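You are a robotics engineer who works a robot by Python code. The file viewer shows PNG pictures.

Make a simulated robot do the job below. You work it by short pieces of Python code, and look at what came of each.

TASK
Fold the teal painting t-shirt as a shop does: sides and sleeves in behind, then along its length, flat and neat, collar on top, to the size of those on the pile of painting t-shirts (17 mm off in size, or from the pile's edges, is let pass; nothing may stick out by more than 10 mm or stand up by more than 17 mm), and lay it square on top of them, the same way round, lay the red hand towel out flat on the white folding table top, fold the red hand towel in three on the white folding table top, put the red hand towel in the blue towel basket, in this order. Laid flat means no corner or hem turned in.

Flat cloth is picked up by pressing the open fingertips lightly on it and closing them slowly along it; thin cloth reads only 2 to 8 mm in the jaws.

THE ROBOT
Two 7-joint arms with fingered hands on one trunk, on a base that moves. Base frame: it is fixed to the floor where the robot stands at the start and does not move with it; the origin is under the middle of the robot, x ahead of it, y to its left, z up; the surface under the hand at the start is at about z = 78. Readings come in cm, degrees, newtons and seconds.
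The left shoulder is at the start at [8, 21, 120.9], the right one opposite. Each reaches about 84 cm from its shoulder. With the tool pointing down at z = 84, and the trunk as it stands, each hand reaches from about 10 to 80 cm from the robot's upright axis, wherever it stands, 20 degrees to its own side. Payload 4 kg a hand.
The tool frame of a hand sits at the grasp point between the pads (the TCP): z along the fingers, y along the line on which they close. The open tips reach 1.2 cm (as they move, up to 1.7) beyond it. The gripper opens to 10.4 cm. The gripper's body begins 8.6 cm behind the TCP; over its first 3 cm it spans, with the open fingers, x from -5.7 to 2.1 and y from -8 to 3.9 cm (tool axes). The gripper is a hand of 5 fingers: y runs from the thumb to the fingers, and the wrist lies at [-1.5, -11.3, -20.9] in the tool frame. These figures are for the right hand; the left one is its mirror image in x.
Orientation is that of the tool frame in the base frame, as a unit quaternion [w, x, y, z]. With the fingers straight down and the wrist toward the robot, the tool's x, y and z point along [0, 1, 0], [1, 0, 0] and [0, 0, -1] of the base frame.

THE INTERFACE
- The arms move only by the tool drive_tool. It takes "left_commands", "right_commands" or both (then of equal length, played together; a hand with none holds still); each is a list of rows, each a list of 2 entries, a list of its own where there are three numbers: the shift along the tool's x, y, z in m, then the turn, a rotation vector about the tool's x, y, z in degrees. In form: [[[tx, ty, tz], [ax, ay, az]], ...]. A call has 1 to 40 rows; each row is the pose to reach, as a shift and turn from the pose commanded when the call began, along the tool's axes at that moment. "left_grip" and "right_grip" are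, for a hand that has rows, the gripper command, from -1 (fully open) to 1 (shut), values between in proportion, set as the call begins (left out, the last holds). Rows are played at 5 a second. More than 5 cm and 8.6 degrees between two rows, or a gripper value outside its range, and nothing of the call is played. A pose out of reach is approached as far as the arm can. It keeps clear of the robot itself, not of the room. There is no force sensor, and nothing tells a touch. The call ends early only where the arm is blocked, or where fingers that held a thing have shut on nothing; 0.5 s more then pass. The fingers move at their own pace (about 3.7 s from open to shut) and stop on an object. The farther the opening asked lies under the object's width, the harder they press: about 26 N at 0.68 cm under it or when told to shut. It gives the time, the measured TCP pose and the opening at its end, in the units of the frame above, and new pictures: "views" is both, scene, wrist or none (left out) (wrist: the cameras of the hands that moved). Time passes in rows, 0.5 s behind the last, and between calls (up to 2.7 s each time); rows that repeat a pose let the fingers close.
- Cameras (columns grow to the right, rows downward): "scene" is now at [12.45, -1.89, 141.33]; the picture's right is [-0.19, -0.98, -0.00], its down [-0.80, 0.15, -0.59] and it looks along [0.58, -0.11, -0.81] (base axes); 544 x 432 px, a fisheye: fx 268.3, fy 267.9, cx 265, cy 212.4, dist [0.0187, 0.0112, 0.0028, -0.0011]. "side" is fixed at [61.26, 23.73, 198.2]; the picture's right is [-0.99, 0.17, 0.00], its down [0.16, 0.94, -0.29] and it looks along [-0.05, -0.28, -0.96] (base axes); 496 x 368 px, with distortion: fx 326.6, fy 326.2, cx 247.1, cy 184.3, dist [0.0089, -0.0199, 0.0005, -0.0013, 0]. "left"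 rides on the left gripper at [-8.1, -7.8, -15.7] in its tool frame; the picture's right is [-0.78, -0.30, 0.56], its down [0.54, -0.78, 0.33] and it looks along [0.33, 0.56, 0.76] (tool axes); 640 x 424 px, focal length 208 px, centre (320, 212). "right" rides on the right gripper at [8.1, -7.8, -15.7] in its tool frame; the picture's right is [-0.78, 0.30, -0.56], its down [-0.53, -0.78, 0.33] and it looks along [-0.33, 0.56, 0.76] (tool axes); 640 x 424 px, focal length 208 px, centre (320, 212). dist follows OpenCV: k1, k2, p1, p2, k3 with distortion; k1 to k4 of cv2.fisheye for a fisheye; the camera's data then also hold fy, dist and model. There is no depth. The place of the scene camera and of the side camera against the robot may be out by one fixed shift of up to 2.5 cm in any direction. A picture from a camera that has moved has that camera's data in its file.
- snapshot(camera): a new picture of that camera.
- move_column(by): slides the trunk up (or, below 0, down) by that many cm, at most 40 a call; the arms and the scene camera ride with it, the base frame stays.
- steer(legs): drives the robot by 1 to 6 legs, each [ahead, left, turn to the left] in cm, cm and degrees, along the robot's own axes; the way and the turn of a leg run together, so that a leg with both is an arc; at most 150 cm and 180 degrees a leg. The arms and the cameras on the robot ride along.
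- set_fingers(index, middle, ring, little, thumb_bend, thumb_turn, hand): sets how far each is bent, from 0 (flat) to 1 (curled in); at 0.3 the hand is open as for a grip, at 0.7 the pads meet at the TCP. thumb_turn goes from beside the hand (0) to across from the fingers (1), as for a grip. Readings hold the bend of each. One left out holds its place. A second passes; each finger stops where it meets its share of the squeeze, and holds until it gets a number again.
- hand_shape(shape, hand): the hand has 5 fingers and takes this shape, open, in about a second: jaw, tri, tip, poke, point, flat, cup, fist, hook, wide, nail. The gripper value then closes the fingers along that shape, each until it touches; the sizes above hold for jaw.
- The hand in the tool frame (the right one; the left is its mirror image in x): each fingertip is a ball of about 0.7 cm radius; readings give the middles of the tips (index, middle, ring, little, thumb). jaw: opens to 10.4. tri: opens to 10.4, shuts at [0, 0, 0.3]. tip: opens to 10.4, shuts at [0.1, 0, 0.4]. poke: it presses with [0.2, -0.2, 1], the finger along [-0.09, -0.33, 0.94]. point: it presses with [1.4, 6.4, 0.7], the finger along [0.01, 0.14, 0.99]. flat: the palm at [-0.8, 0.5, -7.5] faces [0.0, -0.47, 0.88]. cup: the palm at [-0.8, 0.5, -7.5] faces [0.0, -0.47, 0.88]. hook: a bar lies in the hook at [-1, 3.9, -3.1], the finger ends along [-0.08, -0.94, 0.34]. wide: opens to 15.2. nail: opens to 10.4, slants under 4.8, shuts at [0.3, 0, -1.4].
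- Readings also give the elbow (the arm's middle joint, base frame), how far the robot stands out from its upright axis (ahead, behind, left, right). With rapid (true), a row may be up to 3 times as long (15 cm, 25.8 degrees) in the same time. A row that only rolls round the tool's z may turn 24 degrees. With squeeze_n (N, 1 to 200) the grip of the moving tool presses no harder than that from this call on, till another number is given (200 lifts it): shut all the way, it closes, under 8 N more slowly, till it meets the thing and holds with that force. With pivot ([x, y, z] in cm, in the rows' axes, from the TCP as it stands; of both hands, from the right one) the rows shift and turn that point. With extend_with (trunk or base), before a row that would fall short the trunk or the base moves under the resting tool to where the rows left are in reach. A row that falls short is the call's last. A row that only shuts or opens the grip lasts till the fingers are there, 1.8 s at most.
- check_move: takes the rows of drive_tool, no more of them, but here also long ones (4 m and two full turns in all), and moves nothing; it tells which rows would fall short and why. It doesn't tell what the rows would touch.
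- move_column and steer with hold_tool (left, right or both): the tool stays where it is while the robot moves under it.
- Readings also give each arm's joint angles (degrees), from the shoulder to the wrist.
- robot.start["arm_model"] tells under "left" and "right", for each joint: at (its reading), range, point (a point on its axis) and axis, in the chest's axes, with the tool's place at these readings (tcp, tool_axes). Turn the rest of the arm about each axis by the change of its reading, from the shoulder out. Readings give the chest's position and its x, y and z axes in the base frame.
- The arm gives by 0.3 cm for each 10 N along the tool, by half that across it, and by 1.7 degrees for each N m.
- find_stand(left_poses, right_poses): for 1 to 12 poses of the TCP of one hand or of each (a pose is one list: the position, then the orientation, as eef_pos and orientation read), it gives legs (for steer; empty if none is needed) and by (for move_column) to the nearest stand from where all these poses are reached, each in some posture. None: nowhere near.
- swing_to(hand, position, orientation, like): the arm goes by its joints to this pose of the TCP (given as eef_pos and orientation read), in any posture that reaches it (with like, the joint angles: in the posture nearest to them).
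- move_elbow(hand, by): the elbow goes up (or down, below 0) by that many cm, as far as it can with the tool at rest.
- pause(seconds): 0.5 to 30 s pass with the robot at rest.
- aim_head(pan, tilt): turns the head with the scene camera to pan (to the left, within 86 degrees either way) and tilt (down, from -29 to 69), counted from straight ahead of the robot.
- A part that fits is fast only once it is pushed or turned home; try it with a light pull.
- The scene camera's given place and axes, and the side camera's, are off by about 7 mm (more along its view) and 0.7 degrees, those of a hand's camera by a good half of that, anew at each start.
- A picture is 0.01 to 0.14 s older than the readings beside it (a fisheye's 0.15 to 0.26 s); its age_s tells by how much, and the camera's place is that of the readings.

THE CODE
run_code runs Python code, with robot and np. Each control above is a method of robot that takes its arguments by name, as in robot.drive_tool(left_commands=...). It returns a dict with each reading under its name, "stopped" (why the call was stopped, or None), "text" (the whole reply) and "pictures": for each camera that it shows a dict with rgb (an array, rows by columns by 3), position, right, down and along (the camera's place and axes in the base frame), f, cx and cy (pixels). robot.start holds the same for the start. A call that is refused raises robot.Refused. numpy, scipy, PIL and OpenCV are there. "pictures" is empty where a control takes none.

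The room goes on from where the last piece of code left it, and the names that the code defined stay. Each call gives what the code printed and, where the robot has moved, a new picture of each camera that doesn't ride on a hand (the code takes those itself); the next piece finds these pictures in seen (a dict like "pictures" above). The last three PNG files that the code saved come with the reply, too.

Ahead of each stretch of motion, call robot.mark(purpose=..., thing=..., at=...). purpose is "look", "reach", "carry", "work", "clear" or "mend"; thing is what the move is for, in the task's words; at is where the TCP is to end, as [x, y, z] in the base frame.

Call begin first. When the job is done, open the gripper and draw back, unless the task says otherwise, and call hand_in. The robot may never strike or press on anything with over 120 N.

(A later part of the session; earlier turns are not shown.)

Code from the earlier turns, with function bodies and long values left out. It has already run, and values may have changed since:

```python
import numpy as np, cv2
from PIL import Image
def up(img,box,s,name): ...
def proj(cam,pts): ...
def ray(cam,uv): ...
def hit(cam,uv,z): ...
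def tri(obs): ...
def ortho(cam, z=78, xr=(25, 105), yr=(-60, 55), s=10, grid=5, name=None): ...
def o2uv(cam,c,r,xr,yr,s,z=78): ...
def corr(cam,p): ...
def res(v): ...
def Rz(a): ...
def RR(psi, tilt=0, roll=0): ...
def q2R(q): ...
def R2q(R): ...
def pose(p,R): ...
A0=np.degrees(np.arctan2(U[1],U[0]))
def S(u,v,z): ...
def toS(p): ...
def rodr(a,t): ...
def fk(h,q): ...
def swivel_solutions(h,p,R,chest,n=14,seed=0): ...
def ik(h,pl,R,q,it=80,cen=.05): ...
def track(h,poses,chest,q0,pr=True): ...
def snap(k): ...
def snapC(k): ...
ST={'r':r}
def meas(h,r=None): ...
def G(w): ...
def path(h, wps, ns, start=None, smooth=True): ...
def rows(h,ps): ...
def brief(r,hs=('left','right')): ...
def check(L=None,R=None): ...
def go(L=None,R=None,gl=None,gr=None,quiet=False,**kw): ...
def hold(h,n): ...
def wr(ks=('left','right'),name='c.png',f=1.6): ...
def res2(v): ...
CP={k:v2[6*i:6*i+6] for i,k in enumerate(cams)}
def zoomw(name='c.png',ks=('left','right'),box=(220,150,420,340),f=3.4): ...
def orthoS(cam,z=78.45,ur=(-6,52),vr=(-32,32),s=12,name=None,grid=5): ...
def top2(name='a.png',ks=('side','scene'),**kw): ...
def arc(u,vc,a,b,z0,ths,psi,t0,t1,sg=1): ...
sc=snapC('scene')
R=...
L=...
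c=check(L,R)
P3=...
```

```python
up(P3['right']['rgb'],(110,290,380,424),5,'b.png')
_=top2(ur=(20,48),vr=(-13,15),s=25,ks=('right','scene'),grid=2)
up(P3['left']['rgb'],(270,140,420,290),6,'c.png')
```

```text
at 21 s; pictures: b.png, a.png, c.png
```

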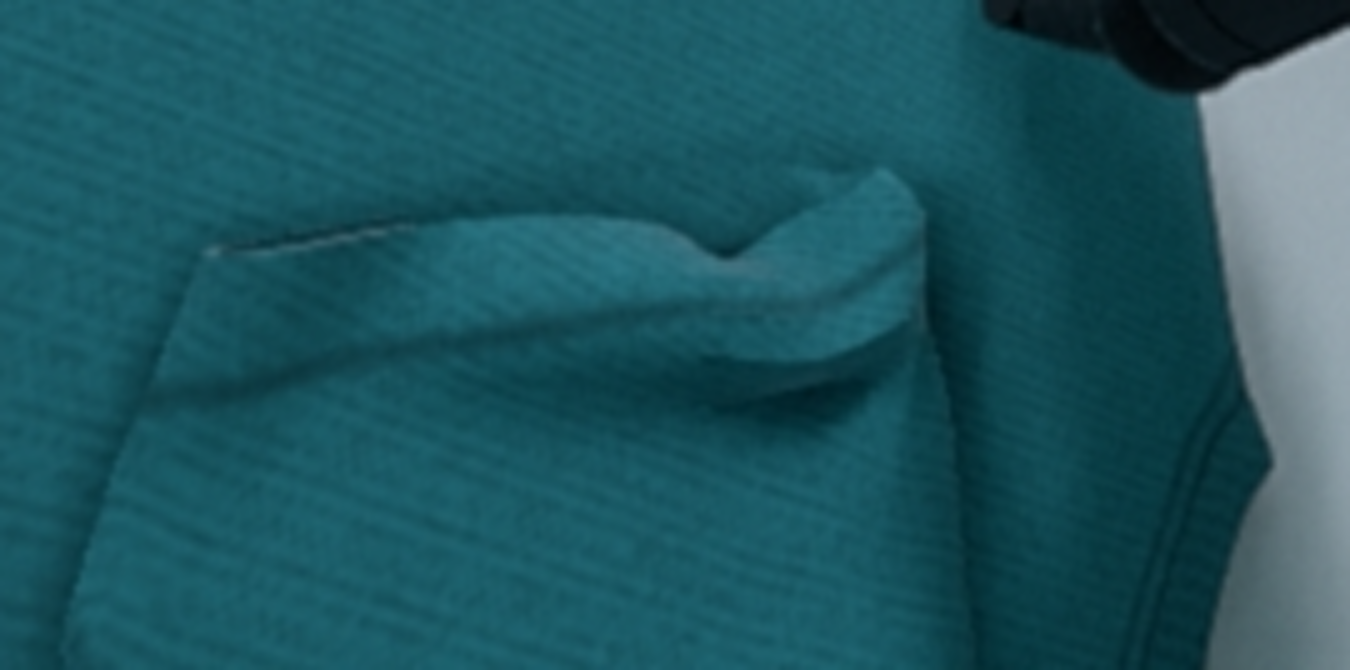

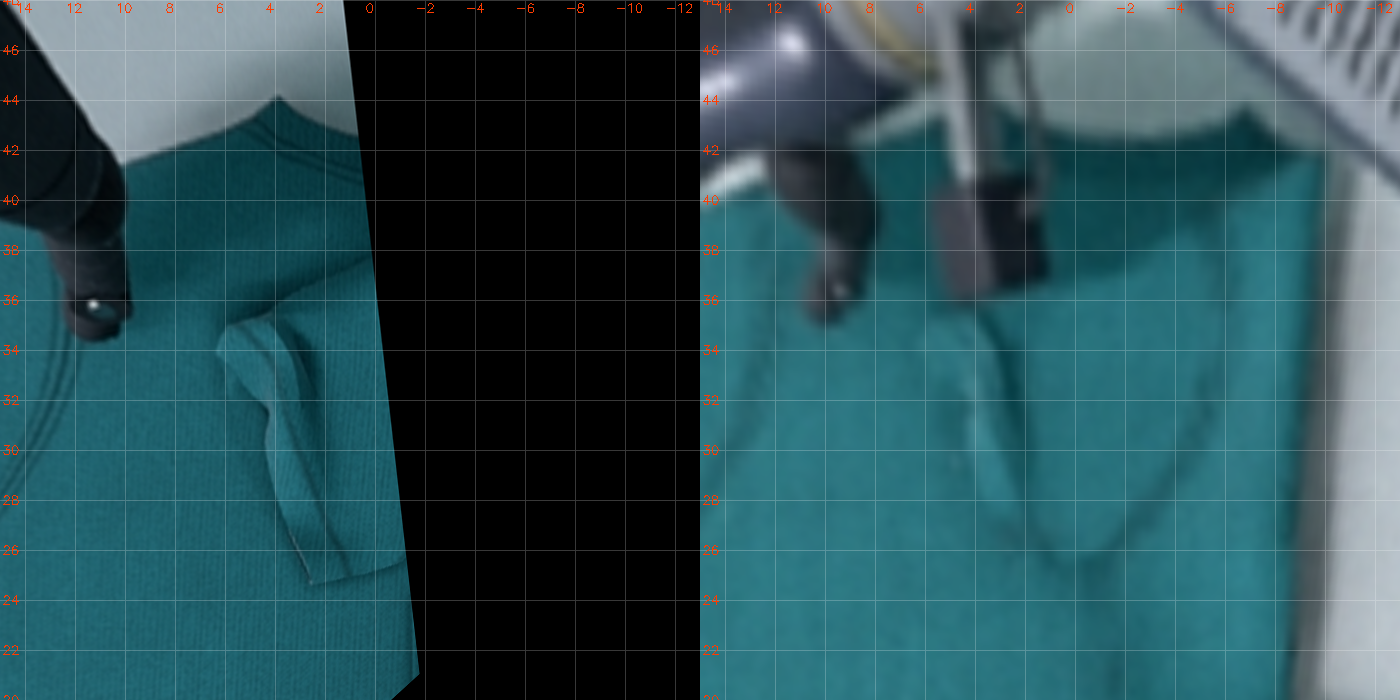

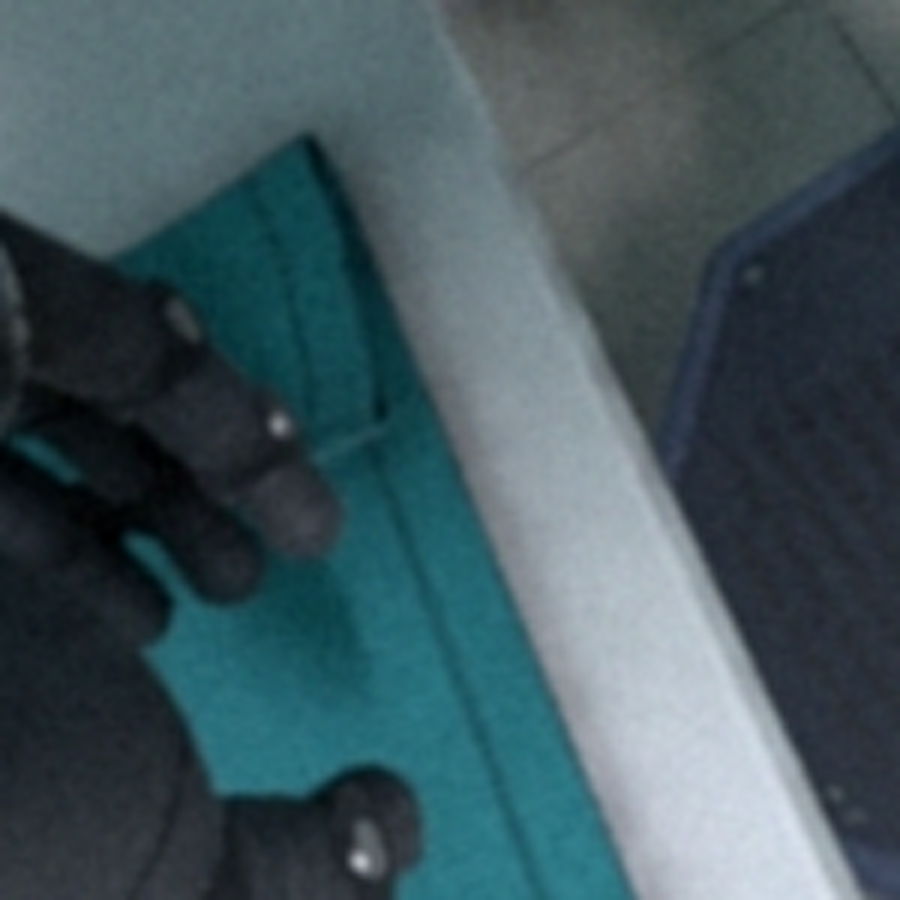

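```python
cl=corr(P3['left'],CP['left'])
for n,uv,z in [('flap corner',(333,210.4),79.0),('fold corner',(321,162),78.8),('hem L',(413,382.6),78.4)]: print(n,toS(hit(cl,uv,z)))
_=top2(ur=(-3,20),vr=(-11,19),s=25,ks=('left','side'),grid=2,z=78.8)
up(P3['left']['rgb'],(130,20,300,220),5,'c.png')
```

```text
flap corner [ 0.48139423 -0.07959024]
fold corner [-0.58433755 -7.30836901]
hem L [ 0.21435976 17.03444655]
at 21 s; pictures: a.png, c.png
```

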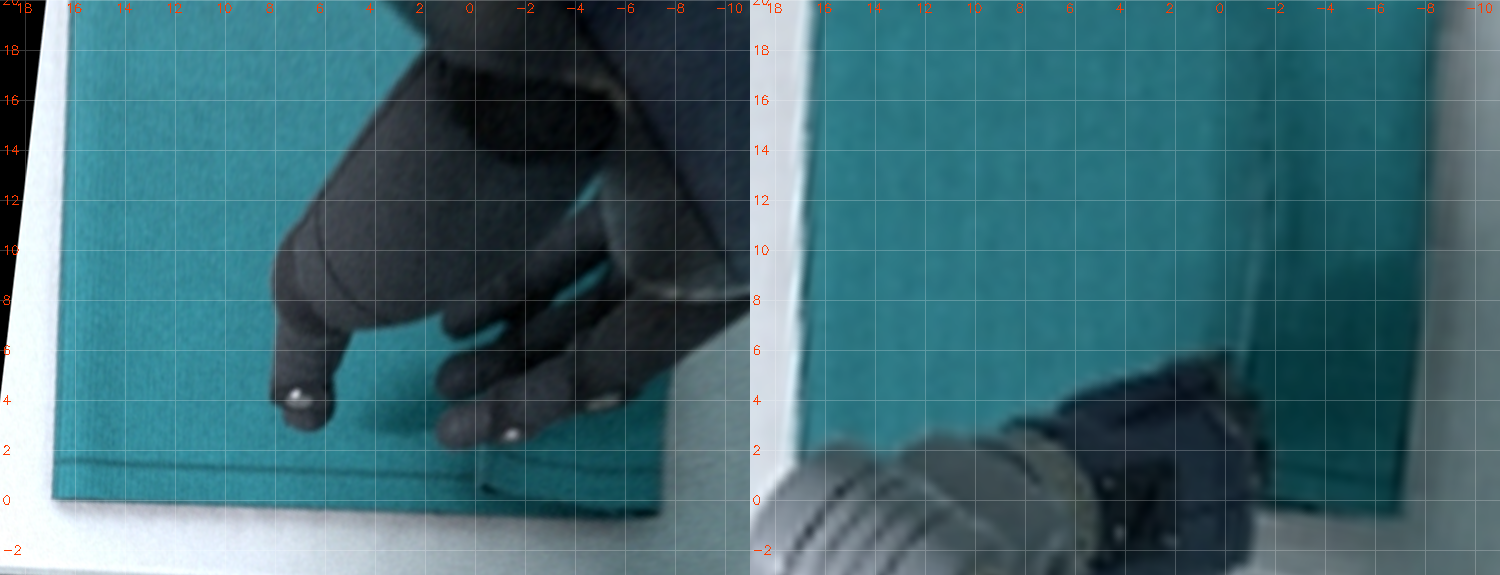

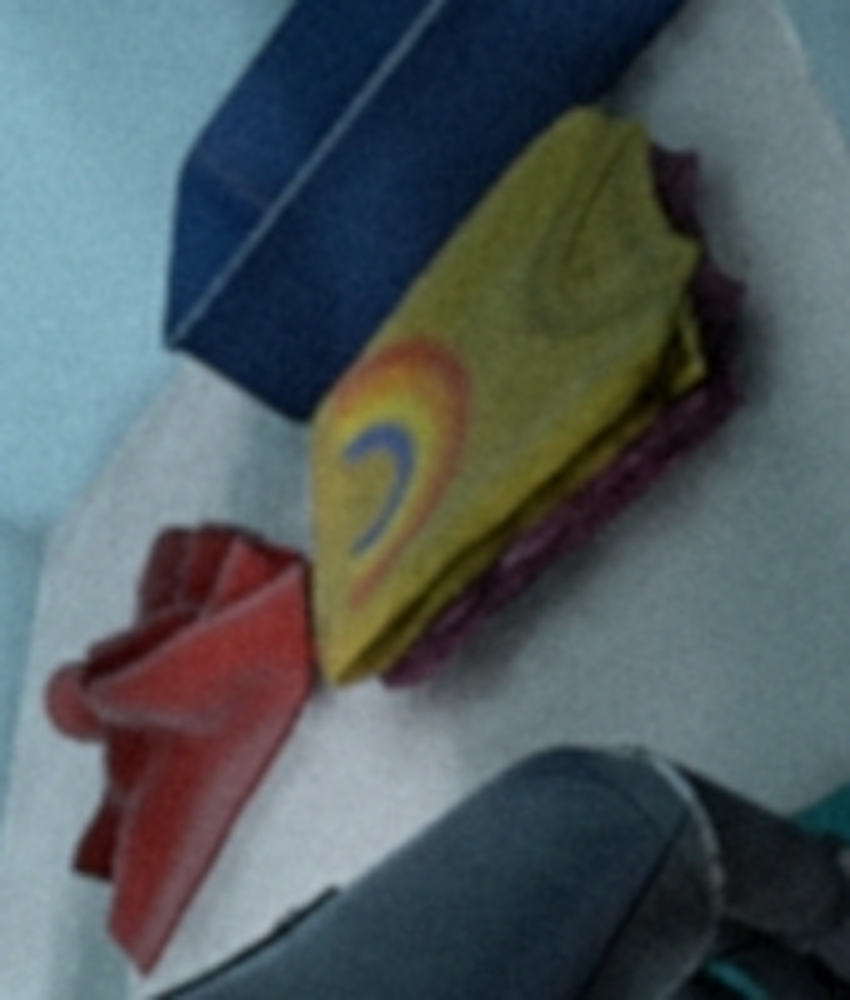

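```python
robot.mark(purpose='work',thing='teal painting t-shirt (smooth the cuff)',at=list(map(float,S(34,9.0,83))))
R=path('right',[(S(33.4,7.2,81.6),RR(A0+88,12)),(S(33.4,7.2,80.1),RR(A0+88,12)),(S(33.8,8.5,80.1),RR(A0+88,12)),(S(33.4,8.7,83.0),RR(A0+88,10))],[3,2,3,2])
L=path('left',[(S(3,16,86),RR(A0-85,0)),(S(10,24,88),RR(A0-80,0))],[5,5])
c=check(L,R)
if 'every row is in reach' in c['text']:
    r=go(L,R,gl=G(3.3))
    P3=wr(('right',))
    _=top2(ur=(20,48),vr=(-13,15),s=25,ks=('right','scene'),grid=2)
```

```text
CHECK every row is in reach
left fingertips at the last pose, as now bent (base frame): [[47.2, 29.6, 87.6], [48.9, 29.9, 87.6], [50.5, 30.0, 88.0], [52.0, 30.0, 89.2], [47.2, 34.6, 87.7]]
right fingertips at the last pose, as now bent (base frame): [[69.8, 18.4, 83.1], [71.5, 18.2, 83.1], [73.2, 18.0, 83.5], [74.6, 17.9, 84.7], [70.0, 13.1, 82.2]]
t 23.8 stopped None chest z 120.8
  left [47.52 32.21 87.96] dev [-0.12  0.19 -0.04] [-0.3 -0.   0.2] w 3.33 bend [0.58, 0.57, 0.57, 0.58, 0.57, 1.0] q [ -72  -32   95  116   75 -109  -75] el [20.7, 41.1, 95.2]
    tips z [87.56 87.51 88.02 89.08 87.72] y [2.24, 2.37, 2.49, 2.57, -2.49]
  right [70.19 15.72 82.98] dev [-0.11  0.07 -0.02] [-0.4 -0.   0.1] w 3.75 bend [0.55, 0.55, 0.55, 0.55, 0.55, 1.0] q [  9  50 -64  62  79 -57 -54] el [49.1, -20.5, 100.7]
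    tips z [83.09 82.96 83.39 84.68 82.26] y [2.54, 2.62, 2.59, 2.8, -2.68]
at 24 s; pictures: scene, side, c.png, a.png
```

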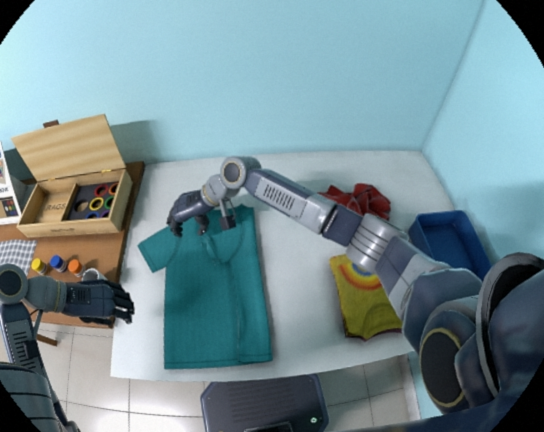

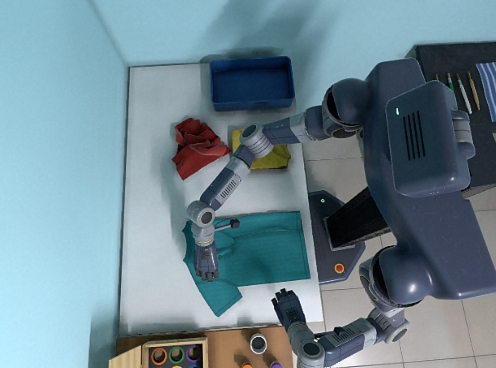

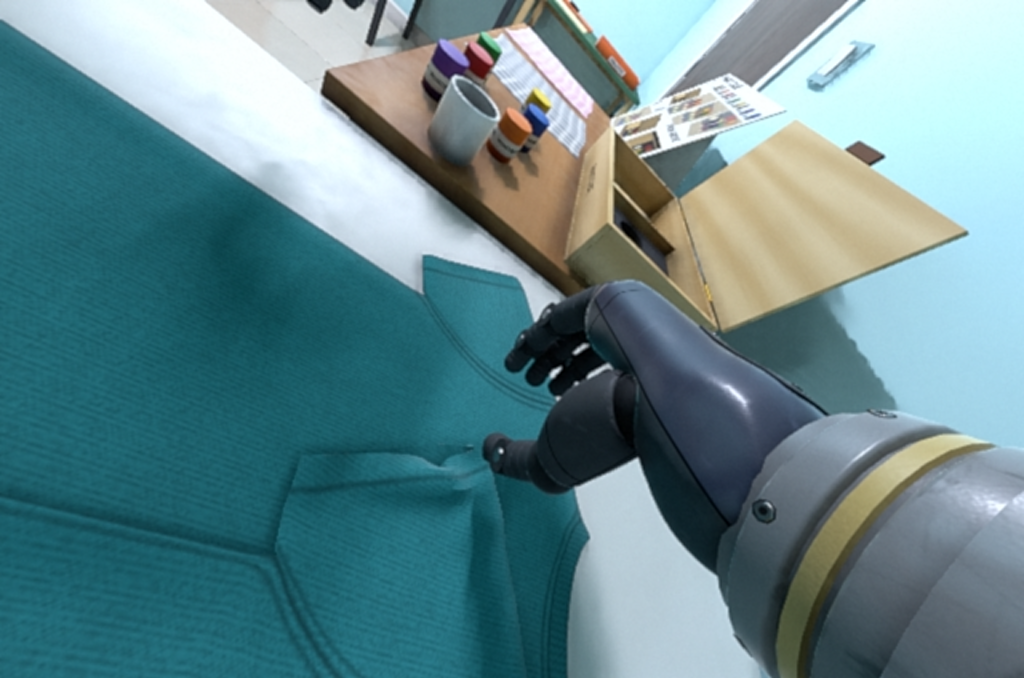

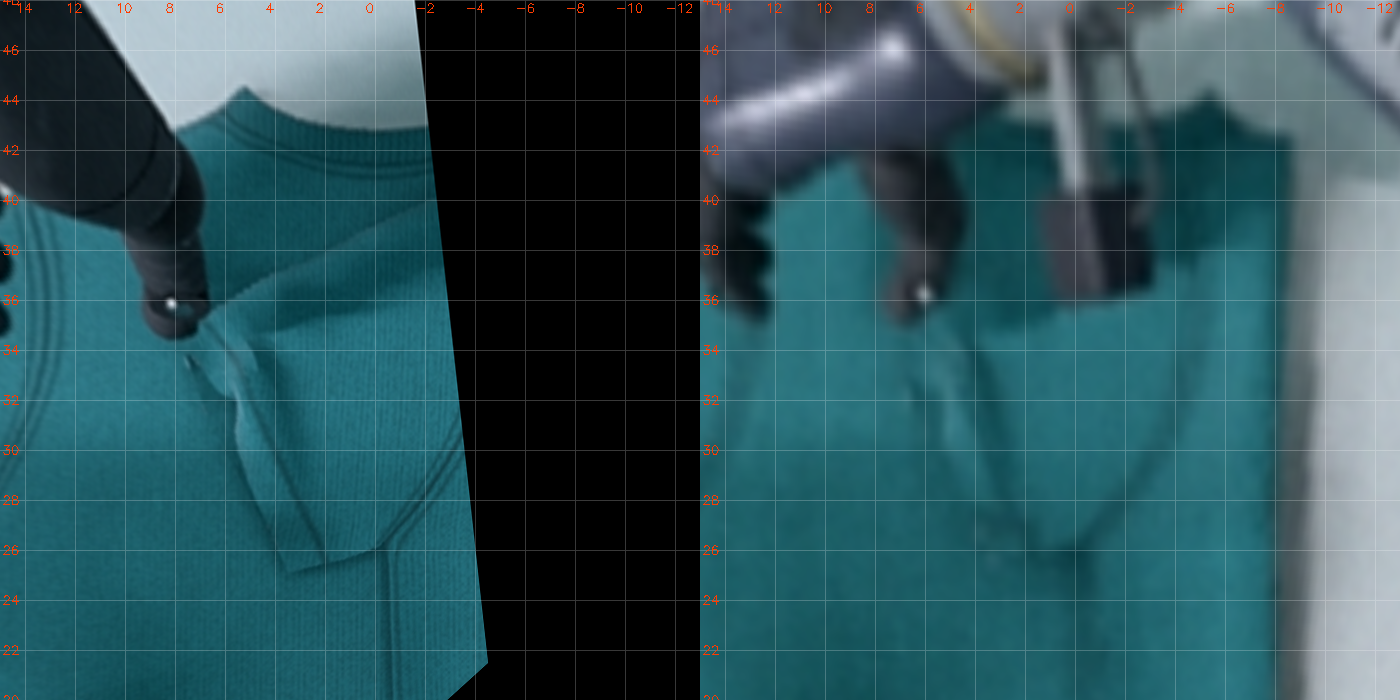

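```python
cs=top2(s=14,vr=(-16,32),ur=(-4,48))
up(P3['right']['rgb'],(150,240,380,400),5,'b.png')
cr=corr(P3['right'],CP['right'])
print('cup top',tri([(cs['side'],np.array((259,343))),(cr,np.array((295.5,60)))]))
```

```text
cup top (array([59.22440315, 42.12599664, 85.50409419]), [array([-0.1,  0. ]), array([-0.2, -0.2])])
at 24 s; pictures: a.png, b.png
```

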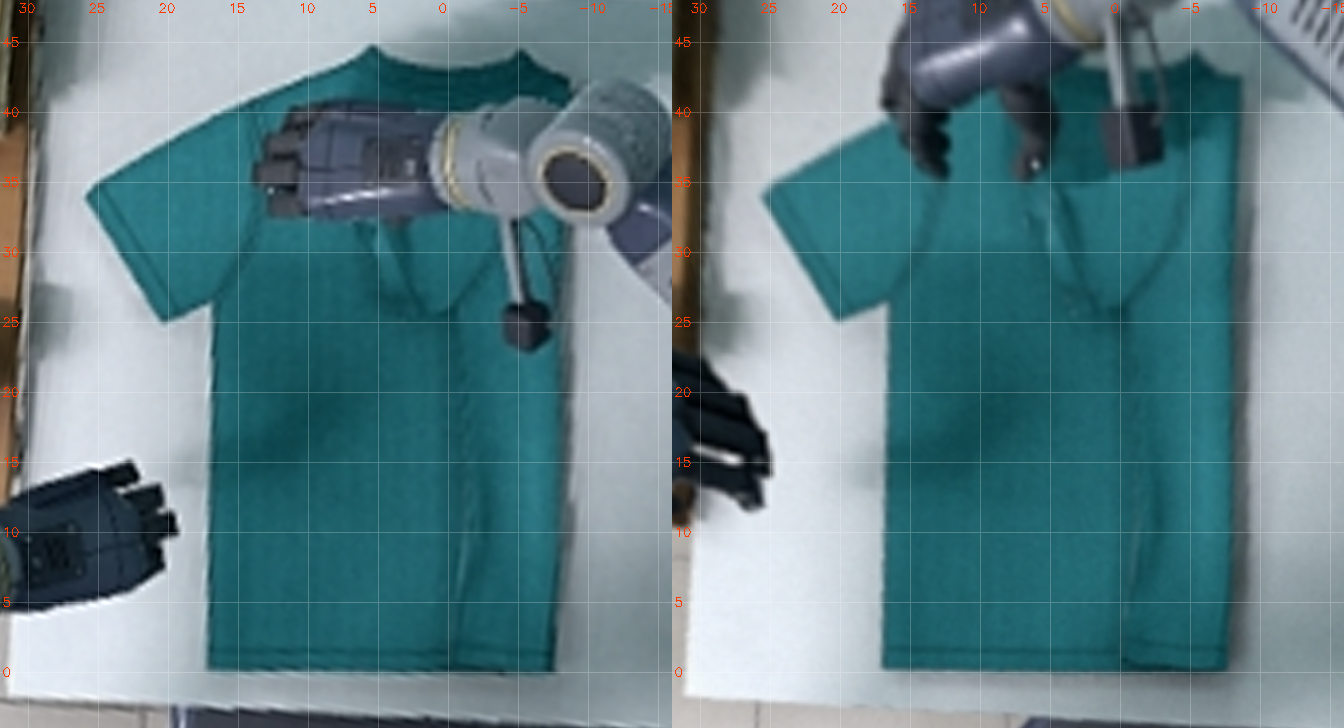

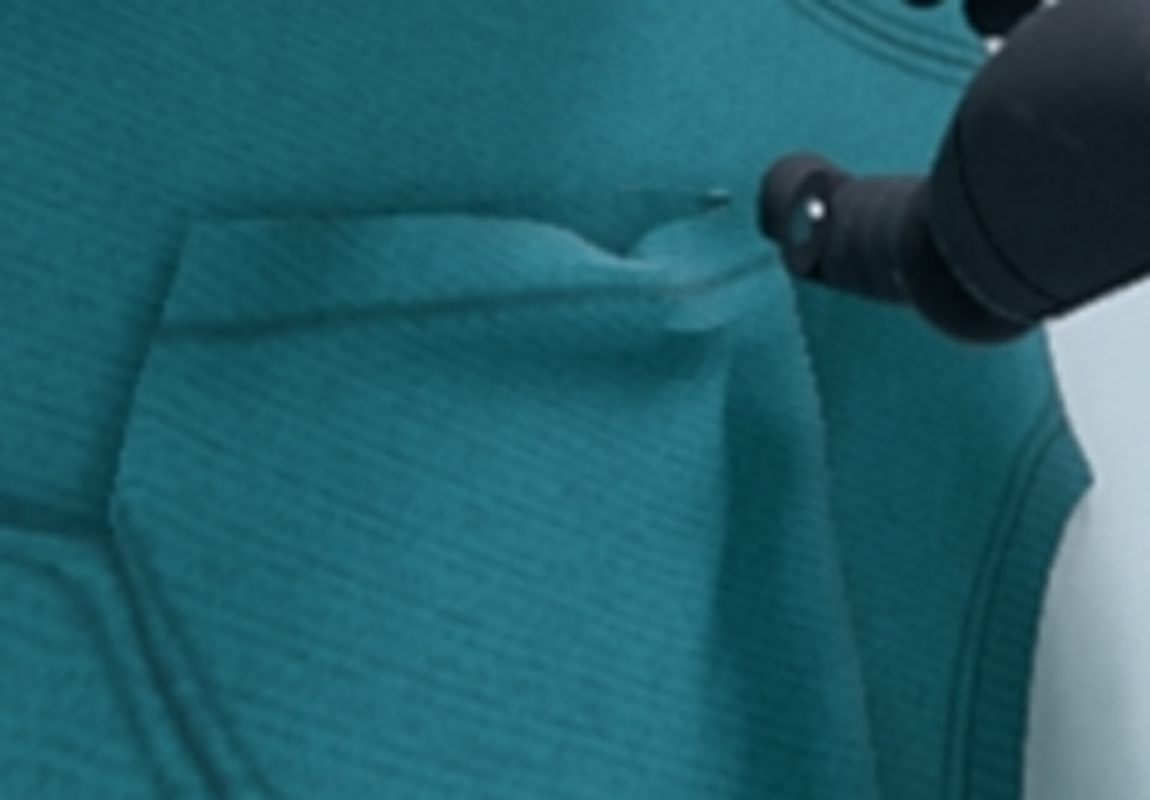

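```python
pL=S(33.7,22.6,79.15);pR=S(2.0,14.55,79.15)
robot.mark(purpose='reach',thing='teal painting t-shirt (left sleeve and hem corner)',at=list(map(float,pL)))
R=path('right',[(S(19,7,86),RR(A0+88,4)),(pR+[0,-.5,3],RR(A0+90,1)),(pR+[0,0,.6],RR(A0+90,1)),(pR,RR(A0+90,1))],[5,6,2,2])
L=path('left',[(S(22,24.5,87.5),RR(A0-82,3)),(pL+[0,0,3],RR(A0-86,1)),(pL+[0,0,.6],RR(A0-86,1)),(pL,RR(A0-86,1))],[5,6,2,2])
c=check(L,R)
if 'every row is in reach' in c['text']:
    r=go(L,R,gr=G(2.8))
    P3=zoomw()
```

```text
CHECK left hand would fall short: row 7, 8, 9, 10, 11, 12, 13, 14, 15 (row 7: joint 1, 2 at its end (1 is at the shoulder); short by 2.9 cm and 1.0 degrees; another posture of the arm reaches the last pose; with extend_with the robot looks for a place from which the rows are in reach)
left fingertips at the last pose, as now bent (base frame): [[70.6, 27.3, 78.8], [72.3, 27.3, 78.8], [73.9, 27.2, 79.2], [75.4, 27.1, 80.4], [71.1, 32.1, 78.8]]
right fingertips at the last pose, as now bent (base frame): [[38.7, 25.7, 78.8], [40.4, 25.6, 78.8], [42.0, 25.5, 79.2], [43.5, 25.6, 80.4], [39.0, 20.3, 78.8]]
at 24 s; pictures: scene, side
```

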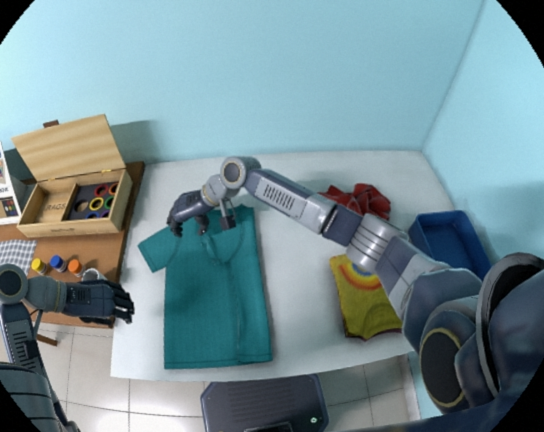

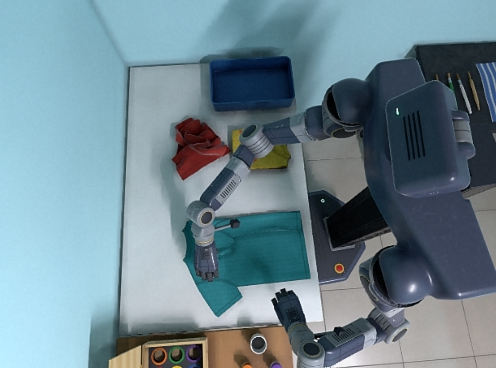

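```python
chest=np.array(ST['r']['chest position']);qL=np.array(ST['r']['left_joint angles'])
ph=S(33.7,22.6,87);Rh=RR(A0-80,1)
for seed in ([9,31,15,68,30,-99,-89],[30,36,-17,76,48,-103,-72],[-15,35,45,75,20,-100,-89],[-30,35,60,75,20,-100,-89]):
    q,e=ik('left',ph-chest,Rh,seed,cen=0);print(np.round(q),round(e,2))
    for t in np.linspace(0,1,7):
        p,Rm,pts,_=fk('left',qL+(q-qL)*t);print('   ',(p+chest).round(0),'z axis',Rm[:,2].round(2),'elbow',(pts[3]+chest).round(0),'wrist',(pts[5]+chest).round(0))
```

```text
[  11.   41.   13.   67.   31. -113.  -91.] 0.0
    [47. 32. 88.] z axis [ 0. -0. -1.] elbow [21. 41. 95.] wrist [ 47.  44. 109.]
    [47. 28. 83.] z axis [-0.12 -0.17 -0.98] elbow [20. 35. 93.] wrist [ 48.  43. 102.]
    [48. 23. 80.] z axis [-0.16 -0.3  -0.94] elbow [23. 29. 91.] wrist [50. 40. 97.]
    [53. 19. 80.] z axis [-0.15 -0.37 -0.92] elbow [28. 25. 91.] wrist [55. 37. 95.]
    [59. 18. 81.] z axis [-0.11 -0.35 -0.93] elbow [34. 24. 92.] wrist [61. 36. 97.]
    [66. 21. 84.] z axis [-0.04 -0.23 -0.97] elbow [40. 26. 94.] wrist [ 67.  37. 101.]
    [71. 30. 87.] z axis [ 0.   -0.02 -1.  ] elbow [46. 30. 97.] wrist [ 71.  41. 108.]
[  28.   42.  -18.   67.   52. -105.  -82.] 0.0
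    [47. 32. 88.] z axis [ 0. -0. -1.] elbow [21. 41. 95.] wrist [ 47.  44. 109.]
    [46. 26. 83.] z axis [-0.13 -0.24 -0.96] elbow [20. 35. 93.] wrist [ 48.  42. 101.]
    [49. 19. 82.] z axis [-0.16 -0.42 -0.89] elbow [23. 29. 91.] wrist [51. 38. 96.]
    [54. 14. 83.] z axis [-0.13 -0.49 -0.86] elbow [28. 26. 91.] wrist [56. 34. 96.]
    [61. 14. 85.] z axis [-0.07 -0.46 -0.89] elbow [35. 26. 92.] wrist [63. 33. 99.]
    [67. 19. 87.] z axis [-0.01 -0.3  -0.96] elbow [40. 30. 94.] wrist [ 68.  36. 103.]
    [71. 30. 87.] z axis [ 0.   -0.02 -1.  ] elbow [43. 37. 97.] wrist [ 71.  41. 108.]
[   1.   44.   31.   67.   17. -115.  -99.] 0.56
    [47. 32. 88.] z axis [ 0. -0. -1.] elbow [21. 41. 95.] wrist [ 47.  44. 109.]
    [47. 29. 83.] z axis [-0.1  -0.13 -0.99] elbow [21. 35. 92.] wrist [ 48.  44. 102.]
    [49. 25. 79.] z axis [-0.14 -0.24 -0.96] elbow [23. 29. 91.] wrist [50. 41. 97.]
    [53. 21. 78.] z axis [-0.14 -0.29 -0.95] elbow [28. 24. 91.] wrist [55. 38. 95.]
    [59. 20. 80.] z axis [-0.1  -0.28 -0.95] elbow [35. 22. 92.] wrist [60. 37. 96.]
    [66. 23. 83.] z axis [-0.04 -0.19 -0.98] elbow [41. 23. 94.] wrist [ 66.  38. 101.]
    [72. 30. 87.] z axis [ 0.02 -0.01 -1.  ] elbow [47. 26. 98.] wrist [ 71.  41. 108.]
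[  -4.   46.   40.   67.    9. -115. -103.] 1.04
    [47. 32. 88.] z axis [ 0. -0. -1.] elbow [21. 41. 95.] wrist [ 47.  44. 109.]
    [47. 30. 83.] z axis [-0.08 -0.11 -0.99] elbow [21. 35. 92.] wrist [ 48.  44. 102.]
    [49. 26. 79.] z axis [-0.13 -0.21 -0.97] elbow [24. 28. 91.] wrist [50. 42. 97.]
    [53. 23. 78.] z axis [-0.13 -0.26 -0.96] elbow [29. 24. 91.] wrist [54. 39. 95.]
    [59. 21. 79.] z axis [-0.1  -0.25 -0.96] elbow [35. 21. 92.] wrist [60. 38. 96.]
    [66. 24. 82.] z axis [-0.04 -0.17 -0.99] elbow [42. 22. 95.] wrist [ 66.  38. 101.]
    [72. 30. 87.] z axis [ 0.03 -0.01 -1.  ] elbow [48. 25. 99.] wrist [ 71.  41. 108.]
at 24 s; pictures: none, as the robot has not moved
```

```python
def ok(L=None,R=None):
    kw={}
    if L: kw['left_commands']=rows('left',L)
    if R: kw['right_commands']=rows('right',R)
    t=robot.check_move(**kw)['text'];return ('every row is in reach' in t),t.split('\n')[0]
for via,psi,tl in [((14,22,86),-50,0),((14,18,86),-60,0),((12,16,84),-70,-10),((14,22,86),-70,-20),((16,20,86),-40,0),((14,22,85),-20,0),((20,16,85),-60,0),((20,20,92),-80,-25),((20,24,86),-45,0),((12,14,85),-40,0),((20,24,95),-80,0)]:
    L=path('left',[(S(*via),RR(A0+psi,tl)),(pL+[0,0,3],RR(A0-86,1)),(pL,RR(A0-86,1))],[8,9,3])
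    print(via,psi,tl,ok(L)[1][:150])
```

```text
(14, 22, 86) -50 0 left hand would fall short: row 13, 14, 15, 16, 17, 18, 19, 20 (row 13: joint 1 at its end (1 is at the shoulder); short by 0.5 cm and 1.0 degrees; an
(14, 18, 86) -60 0 left hand would fall short: row 13, 14, 15, 16, 17, 18, 19, 20 (row 13: joint 1 at its end (1 is at the shoulder); short by 1.9 cm and 2.0 degrees; an
(12, 16, 84) -70 -10 left hand would fall short: row 13, 14, 15, 16, 17, 18, 19, 20 (row 13: joint 1 at its end (1 is at the shoulder); short by 3.5 cm and 2.0 degrees; an
(14, 22, 86) -70 -20 left hand would fall short: row 12, 13, 14, 15, 16, 17, 18, 19, 20 (row 12: joint 1 at its end (1 is at the shoulder); short by 2.2 cm and 2.0 degrees
(16, 20, 86) -40 0 every row is in reach
(14, 22, 85) -20 0 every row is in reach
(20, 16, 85) -60 0 left hand would fall short: row 11, 12, 13, 14, 15, 16, 17, 18, 19, 20 (row 11: joint 1 at its end (1 is at the shoulder); short by 1.2 cm and 2.0 deg
(20, 20, 92) -80 -25 left hand would fall short: row 6, 7, 8, 9, 10, 11, 12, 13, 14, 15, 16, 17, 18, 19, 20 (row 6: joint 1, 2 at its end (1 is at the shoulder); short by 
(20, 24, 86) -45 0 left hand would fall short: row 13, 14, 15, 16, 17, 18, 19, 20 (row 13: joint 1 at its end (1 is at the shoulder); short by 2.2 cm and 5.0 degrees; an
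(12, 14, 85) -40 0 every row is in reach
(20, 24, 95) -80 0 left hand would fall short: row 11, 12, 13, 14, 15, 16, 17, 18, 19, 20 (row 11: joint 1, 2 at its end (1 is at the shoulder); short by 2.5 cm and 1.0
at 24 s; pictures: scene, side
```

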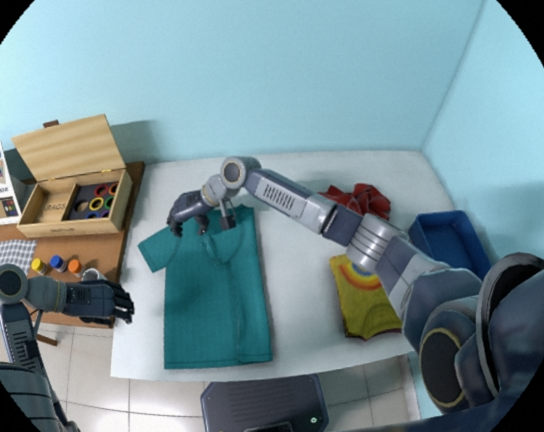

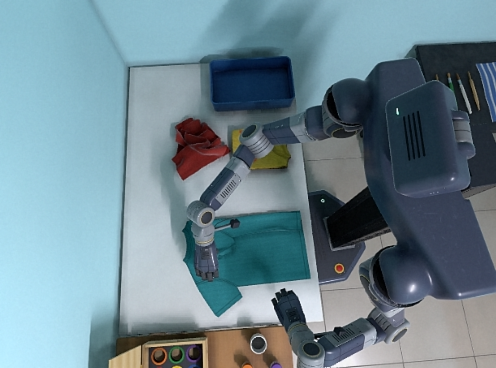

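```python
L=path('left',[(S(15,21,86),RR(A0-33,0)),(pL+[0,0,2.5],RR(A0-84,1))],[7,10])
R=path('right',[(S(22,3,86),RR(A0+88,4)),(S(8,6,85),RR(A0+90,2)),(pR+[0,0,2.5],RR(A0+90,1))],[6,6,5])
o,t=ok(L,R);print(t)
if o:
    r=go(L,R,gr=G(2.8))
    P3=wr()
    Image.fromarray(np.hstack([orthoS(corr(P3['left'],CP['left']),ur=(22,42),vr=(10,30),s=30,grid=2),orthoS(corr(P3['right'],CP['right']),ur=(-6,14),vr=(4,24),s=30,grid=2)])).save('a.png')
```

```text
left hand would fall short: row 14, 15, 16, 17 (row 14: joint 1 at its end (1 is at the shoulder); short by 0.6 cm and 1.0 degrees; another posture of the arm reaches the last pose; with extend_with the robot looks for a place from which the rows are in reach)
at 24 s; pictures: scene, side
```

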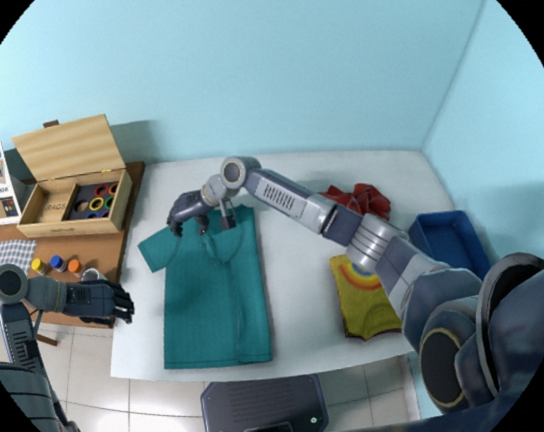

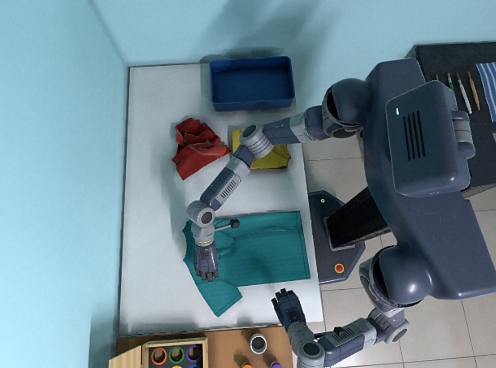

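```python
tail=[(pL,RR(A0-86,1)),(S(33.7,9,88),RR(A0-88,-15)),(S(33.7,-2,81),RR(A0-94,-40))]
for via,psi,tl,n1,n2 in [((16,20,86),-40,0,8,9),((14,22,85),-20,0,8,9),((12,14,85),-40,0,8,9),((14,18,85),-35,0,7,10),((14,16,85),-40,0,6,10),((16,18,84),-30,0,7,10),((14,18,84),-40,-15,7,10),((12,18,84),-30,0,7,10),((18,18,84),-30,-10,7,10),((18,16,86),-40,-15,7,10),((20,16,84),-30,0,7,10),((14,19,83),-25,0,7,10)]:
    L=path('left',[(S(*via),RR(A0+psi,tl)),(pL+[0,0,2.5],RR(A0-86,1))],[n1,n2])
    print(via,psi,tl,ok(L+tail)[1][:130])
```

```text
(16, 20, 86) -40 0 left hand would fall short: row 20 (row 20: the arm would meet the other arm; short by 7.7 cm and 16.0 degrees; the last pose is i
(14, 22, 85) -20 0 left hand would fall short: row 20 (row 20: the arm would meet the other arm; short by 7.7 cm and 16.0 degrees; the last pose is i
(12, 14, 85) -40 0 left hand would fall short: row 20 (row 20: the arm would meet the other arm; short by 7.7 cm and 16.0 degrees; the last pose is i
(14, 18, 85) -35 0 left hand would fall short: row 20 (row 20: the arm would meet the other arm; short by 7.7 cm and 16.0 degrees; the last pose is i
(14, 16, 85) -40 0 left hand would fall short: row 19 (row 19: the arm would meet the other arm; short by 7.7 cm and 16.0 degrees; the last pose is i
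(16, 18, 84) -30 0 left hand would fall short: row 20 (row 20: the arm would meet the other arm; short by 7.7 cm and 16.0 degrees; the last pose is i
(14, 18, 84) -40 -15 left hand would fall short: row 20 (row 20: the arm would meet the other arm; short by 7.7 cm and 16.0 degrees; the last pose is i
(12, 18, 84) -30 0 left hand would fall short: row 20 (row 20: the arm would meet the other arm; short by 7.7 cm and 16.0 degrees; the last pose is i
(18, 18, 84) -30 -10 left hand would fall short: row 20 (row 20: the arm would meet the other arm; short by 7.7 cm and 16.0 degrees; the last pose is i
(18, 16, 86) -40 -15 left hand would fall short: row 10, 11, 12, 13, 14, 15, 16, 17, 18, 19, 20 (row 10: joint 1 at its end (1 is at the shoulder); sho
(20, 16, 84) -30 0 left hand would fall short: row 20 (row 20: the arm would meet the other arm; short by 7.7 cm and 16.0 degrees; the last pose is i
(14, 19, 83) -25 0 left hand would fall short: row 20 (row 20: the arm would meet the other arm; short by 7.7 cm and 16.0 degrees; the last pose is i
at 24 s; pictures: scene, side
```

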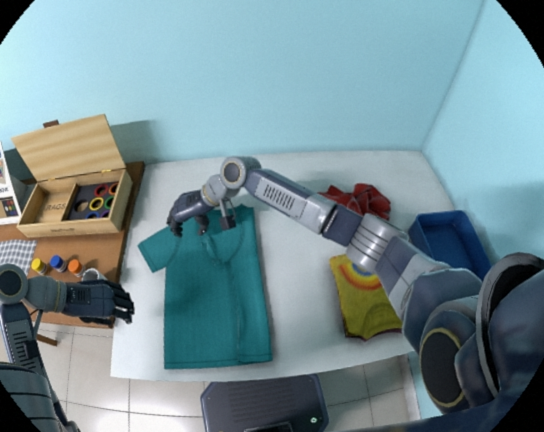

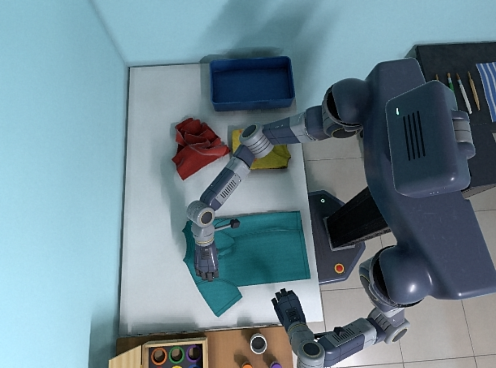

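```python
L=path('left',[(S(15,18,84.5),RR(A0-32,0)),(pL+[0,0,2.5],RR(A0-86,1))],[7,10])
R=path('right',[(S(22,0,86),RR(A0+88,4)),(S(7,3,85),RR(A0+90,2)),(pR+[0,0,2.5],RR(A0+90,1))],[6,6,5])
tailR=[(pR,RR(A0+90,1)),(S(2,10,82),RR(A0+90,15)),(S(2,7,81),RR(A0+90,30))]
o,t=ok(L+tail,R+tailR);print(t)
if o:
    r=go(L,R,gr=G(2.8))
    P3=wr()
    Image.fromarray(np.hstack([orthoS(corr(P3['left'],CP['left']),ur=(22,42),vr=(10,30),s=30,grid=2),orthoS(corr(P3['right'],CP['right']),ur=(-6,14),vr=(4,24),s=30,grid=2)])).save('a.png')
```

```text
left hand would fall short: row 14, 15, 16, 17, 18, 19, 20 (row 14: joint 1 at its end (1 is at the shoulder); short by 1.2 cm and 3.0 degrees; the last pose is in reach with the trunk moved by 15.0 cm; with extend_with the robot looks for a place from which the rows are in reach)
at 24 s; pictures: scene, side
```

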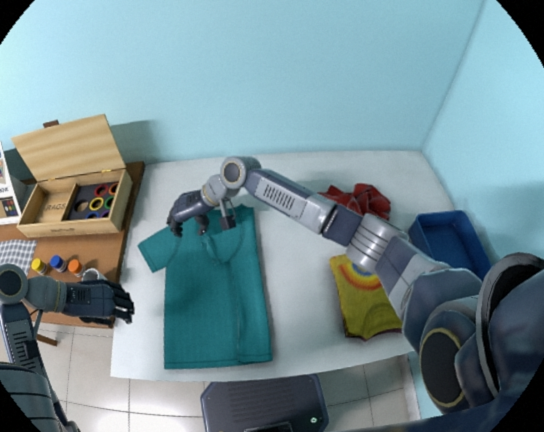

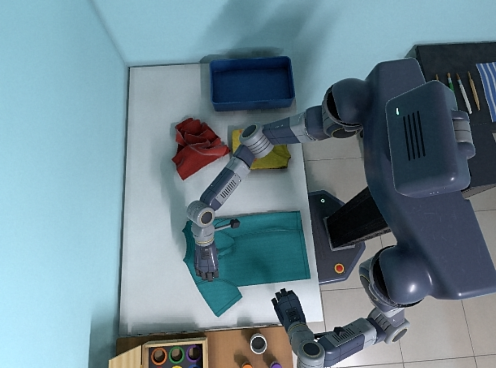

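```python
cands=[]
for v1,psi1,v2,psi2 in [((15,21,85),-35,(28,22,84),-35),((15,21,85),-45,(28,22,84),-40),((15,20,85),-30,(28,21,84),-25),((14,20,84),-40,(26,20,84),-45),((17,22,85),-40,(30,22,84),-45),((14,18,85),-40,(26,18,84),-40),((14,22,86),-40,(26,22,85),-20)]:
    L=path('left',[(S(*v1),RR(A0+psi1,0)),(S(*v2),RR(A0+psi2,0)),(pL+[0,0,2.5],RR(A0-86,1))],[7,4,9])
    R=path('right',[(S(22,2,86),RR(A0+88,4)),(S(7,5,85),RR(A0+90,2)),(pR+[0,0,2.5],RR(A0+90,1))],[7,7,6])
    o,t=ok(L+tail,R+tailR);print(v1,psi1,v2,psi2,t[:140]);cands.append((o,L,R))
```

```text
(15, 21, 85) -35 (28, 22, 84) -35 every row is in reach
(15, 21, 85) -45 (28, 22, 84) -40 left hand would fall short: row 13, 14, 15, 16, 17, 18, 19, 20, 21, 22, 23 (row 13: joint 1 at its end (1 is at the shoulder); short by 0.9 
(15, 20, 85) -30 (28, 21, 84) -25 left hand would fall short: row 16 (row 16: the arm would meet the other arm; short by 0.4 cm and 4.0 degrees; the last pose is in reach wit
(14, 20, 84) -40 (26, 20, 84) -45 every row is in reach
(17, 22, 85) -40 (30, 22, 84) -45 right hand would fall short: row 13, 14, 15, 16 (row 13: the arm would meet the other arm; short by 2.1 cm and 0.0 degrees; another posture 
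(14, 18, 85) -40 (26, 18, 84) -40 left hand would fall short: row 14 (row 14: the arm would meet the other arm; short by 0.7 cm and 3.0 degrees; the last pose is in reach wit
(14, 22, 86) -40 (26, 22, 85) -20 left hand would fall short: row 15, 16, 17, 18, 19, 20, 21, 22, 23 (row 15: joint 1 at its end (1 is at the shoulder); short by 1.2 cm and 7
at 24 s; pictures: scene, side
```

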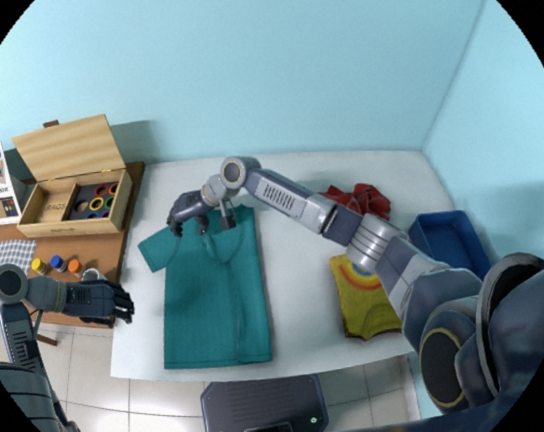

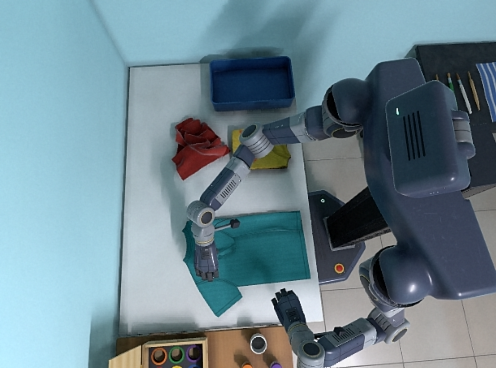

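```python
R=path('right',[(S(20,0,86),RR(A0+88,4)),(S(4,3,84),RR(A0+90,2))],[9,11])
for i in (3,0,5,4):
    L=cands[i][1];o,t=ok(L+tail,R+tailR);print(i,t[:150])
    if o: break
if o:
    r=go(L,R,gr=G(2.8))
    P3=wr()
    Image.fromarray(np.hstack([orthoS(corr(P3['left'],CP['left']),ur=(22,42),vr=(10,30),s=30,grid=2),orthoS(corr(P3['right'],CP['right']),ur=(-6,14),vr=(2,22),s=30,grid=2)])).save('a.png')
```

```text
3 every row is in reach
t 28.7 stopped None chest z 120.82
  left [71.13 29.68 81.61] dev [-0.12  0.16 -0.04] [-0.1 -0.1 -0.1] w 3.33 bend [0.58, 0.58, 0.57, 0.58, 0.57, 1.0] q [  -3   45   44   59    5 -112 -114] el [47.7, 24.3, 98.7]
    tips z [81.24 81.2  81.71 82.78 81.33] y [2.24, 2.37, 2.49, 2.57, -2.49]
  right [40.58 11.4  84.06] dev [-0.09  0.08  0.06] [-0.1  0.   0. ] w 2.49 bend [0.59, 0.59, 0.59, 0.59, 0.61, 1.0] q [  58   26 -120  122   33  -69  -16] el [33.3, -27.8, 94.3]
    tips z [83.79 83.78 84.1  85.33 83.69] y [2.07, 2.15, 2.2, 2.4, -2.11]
at 29 s; pictures: scene, side, c.png, a.png
```

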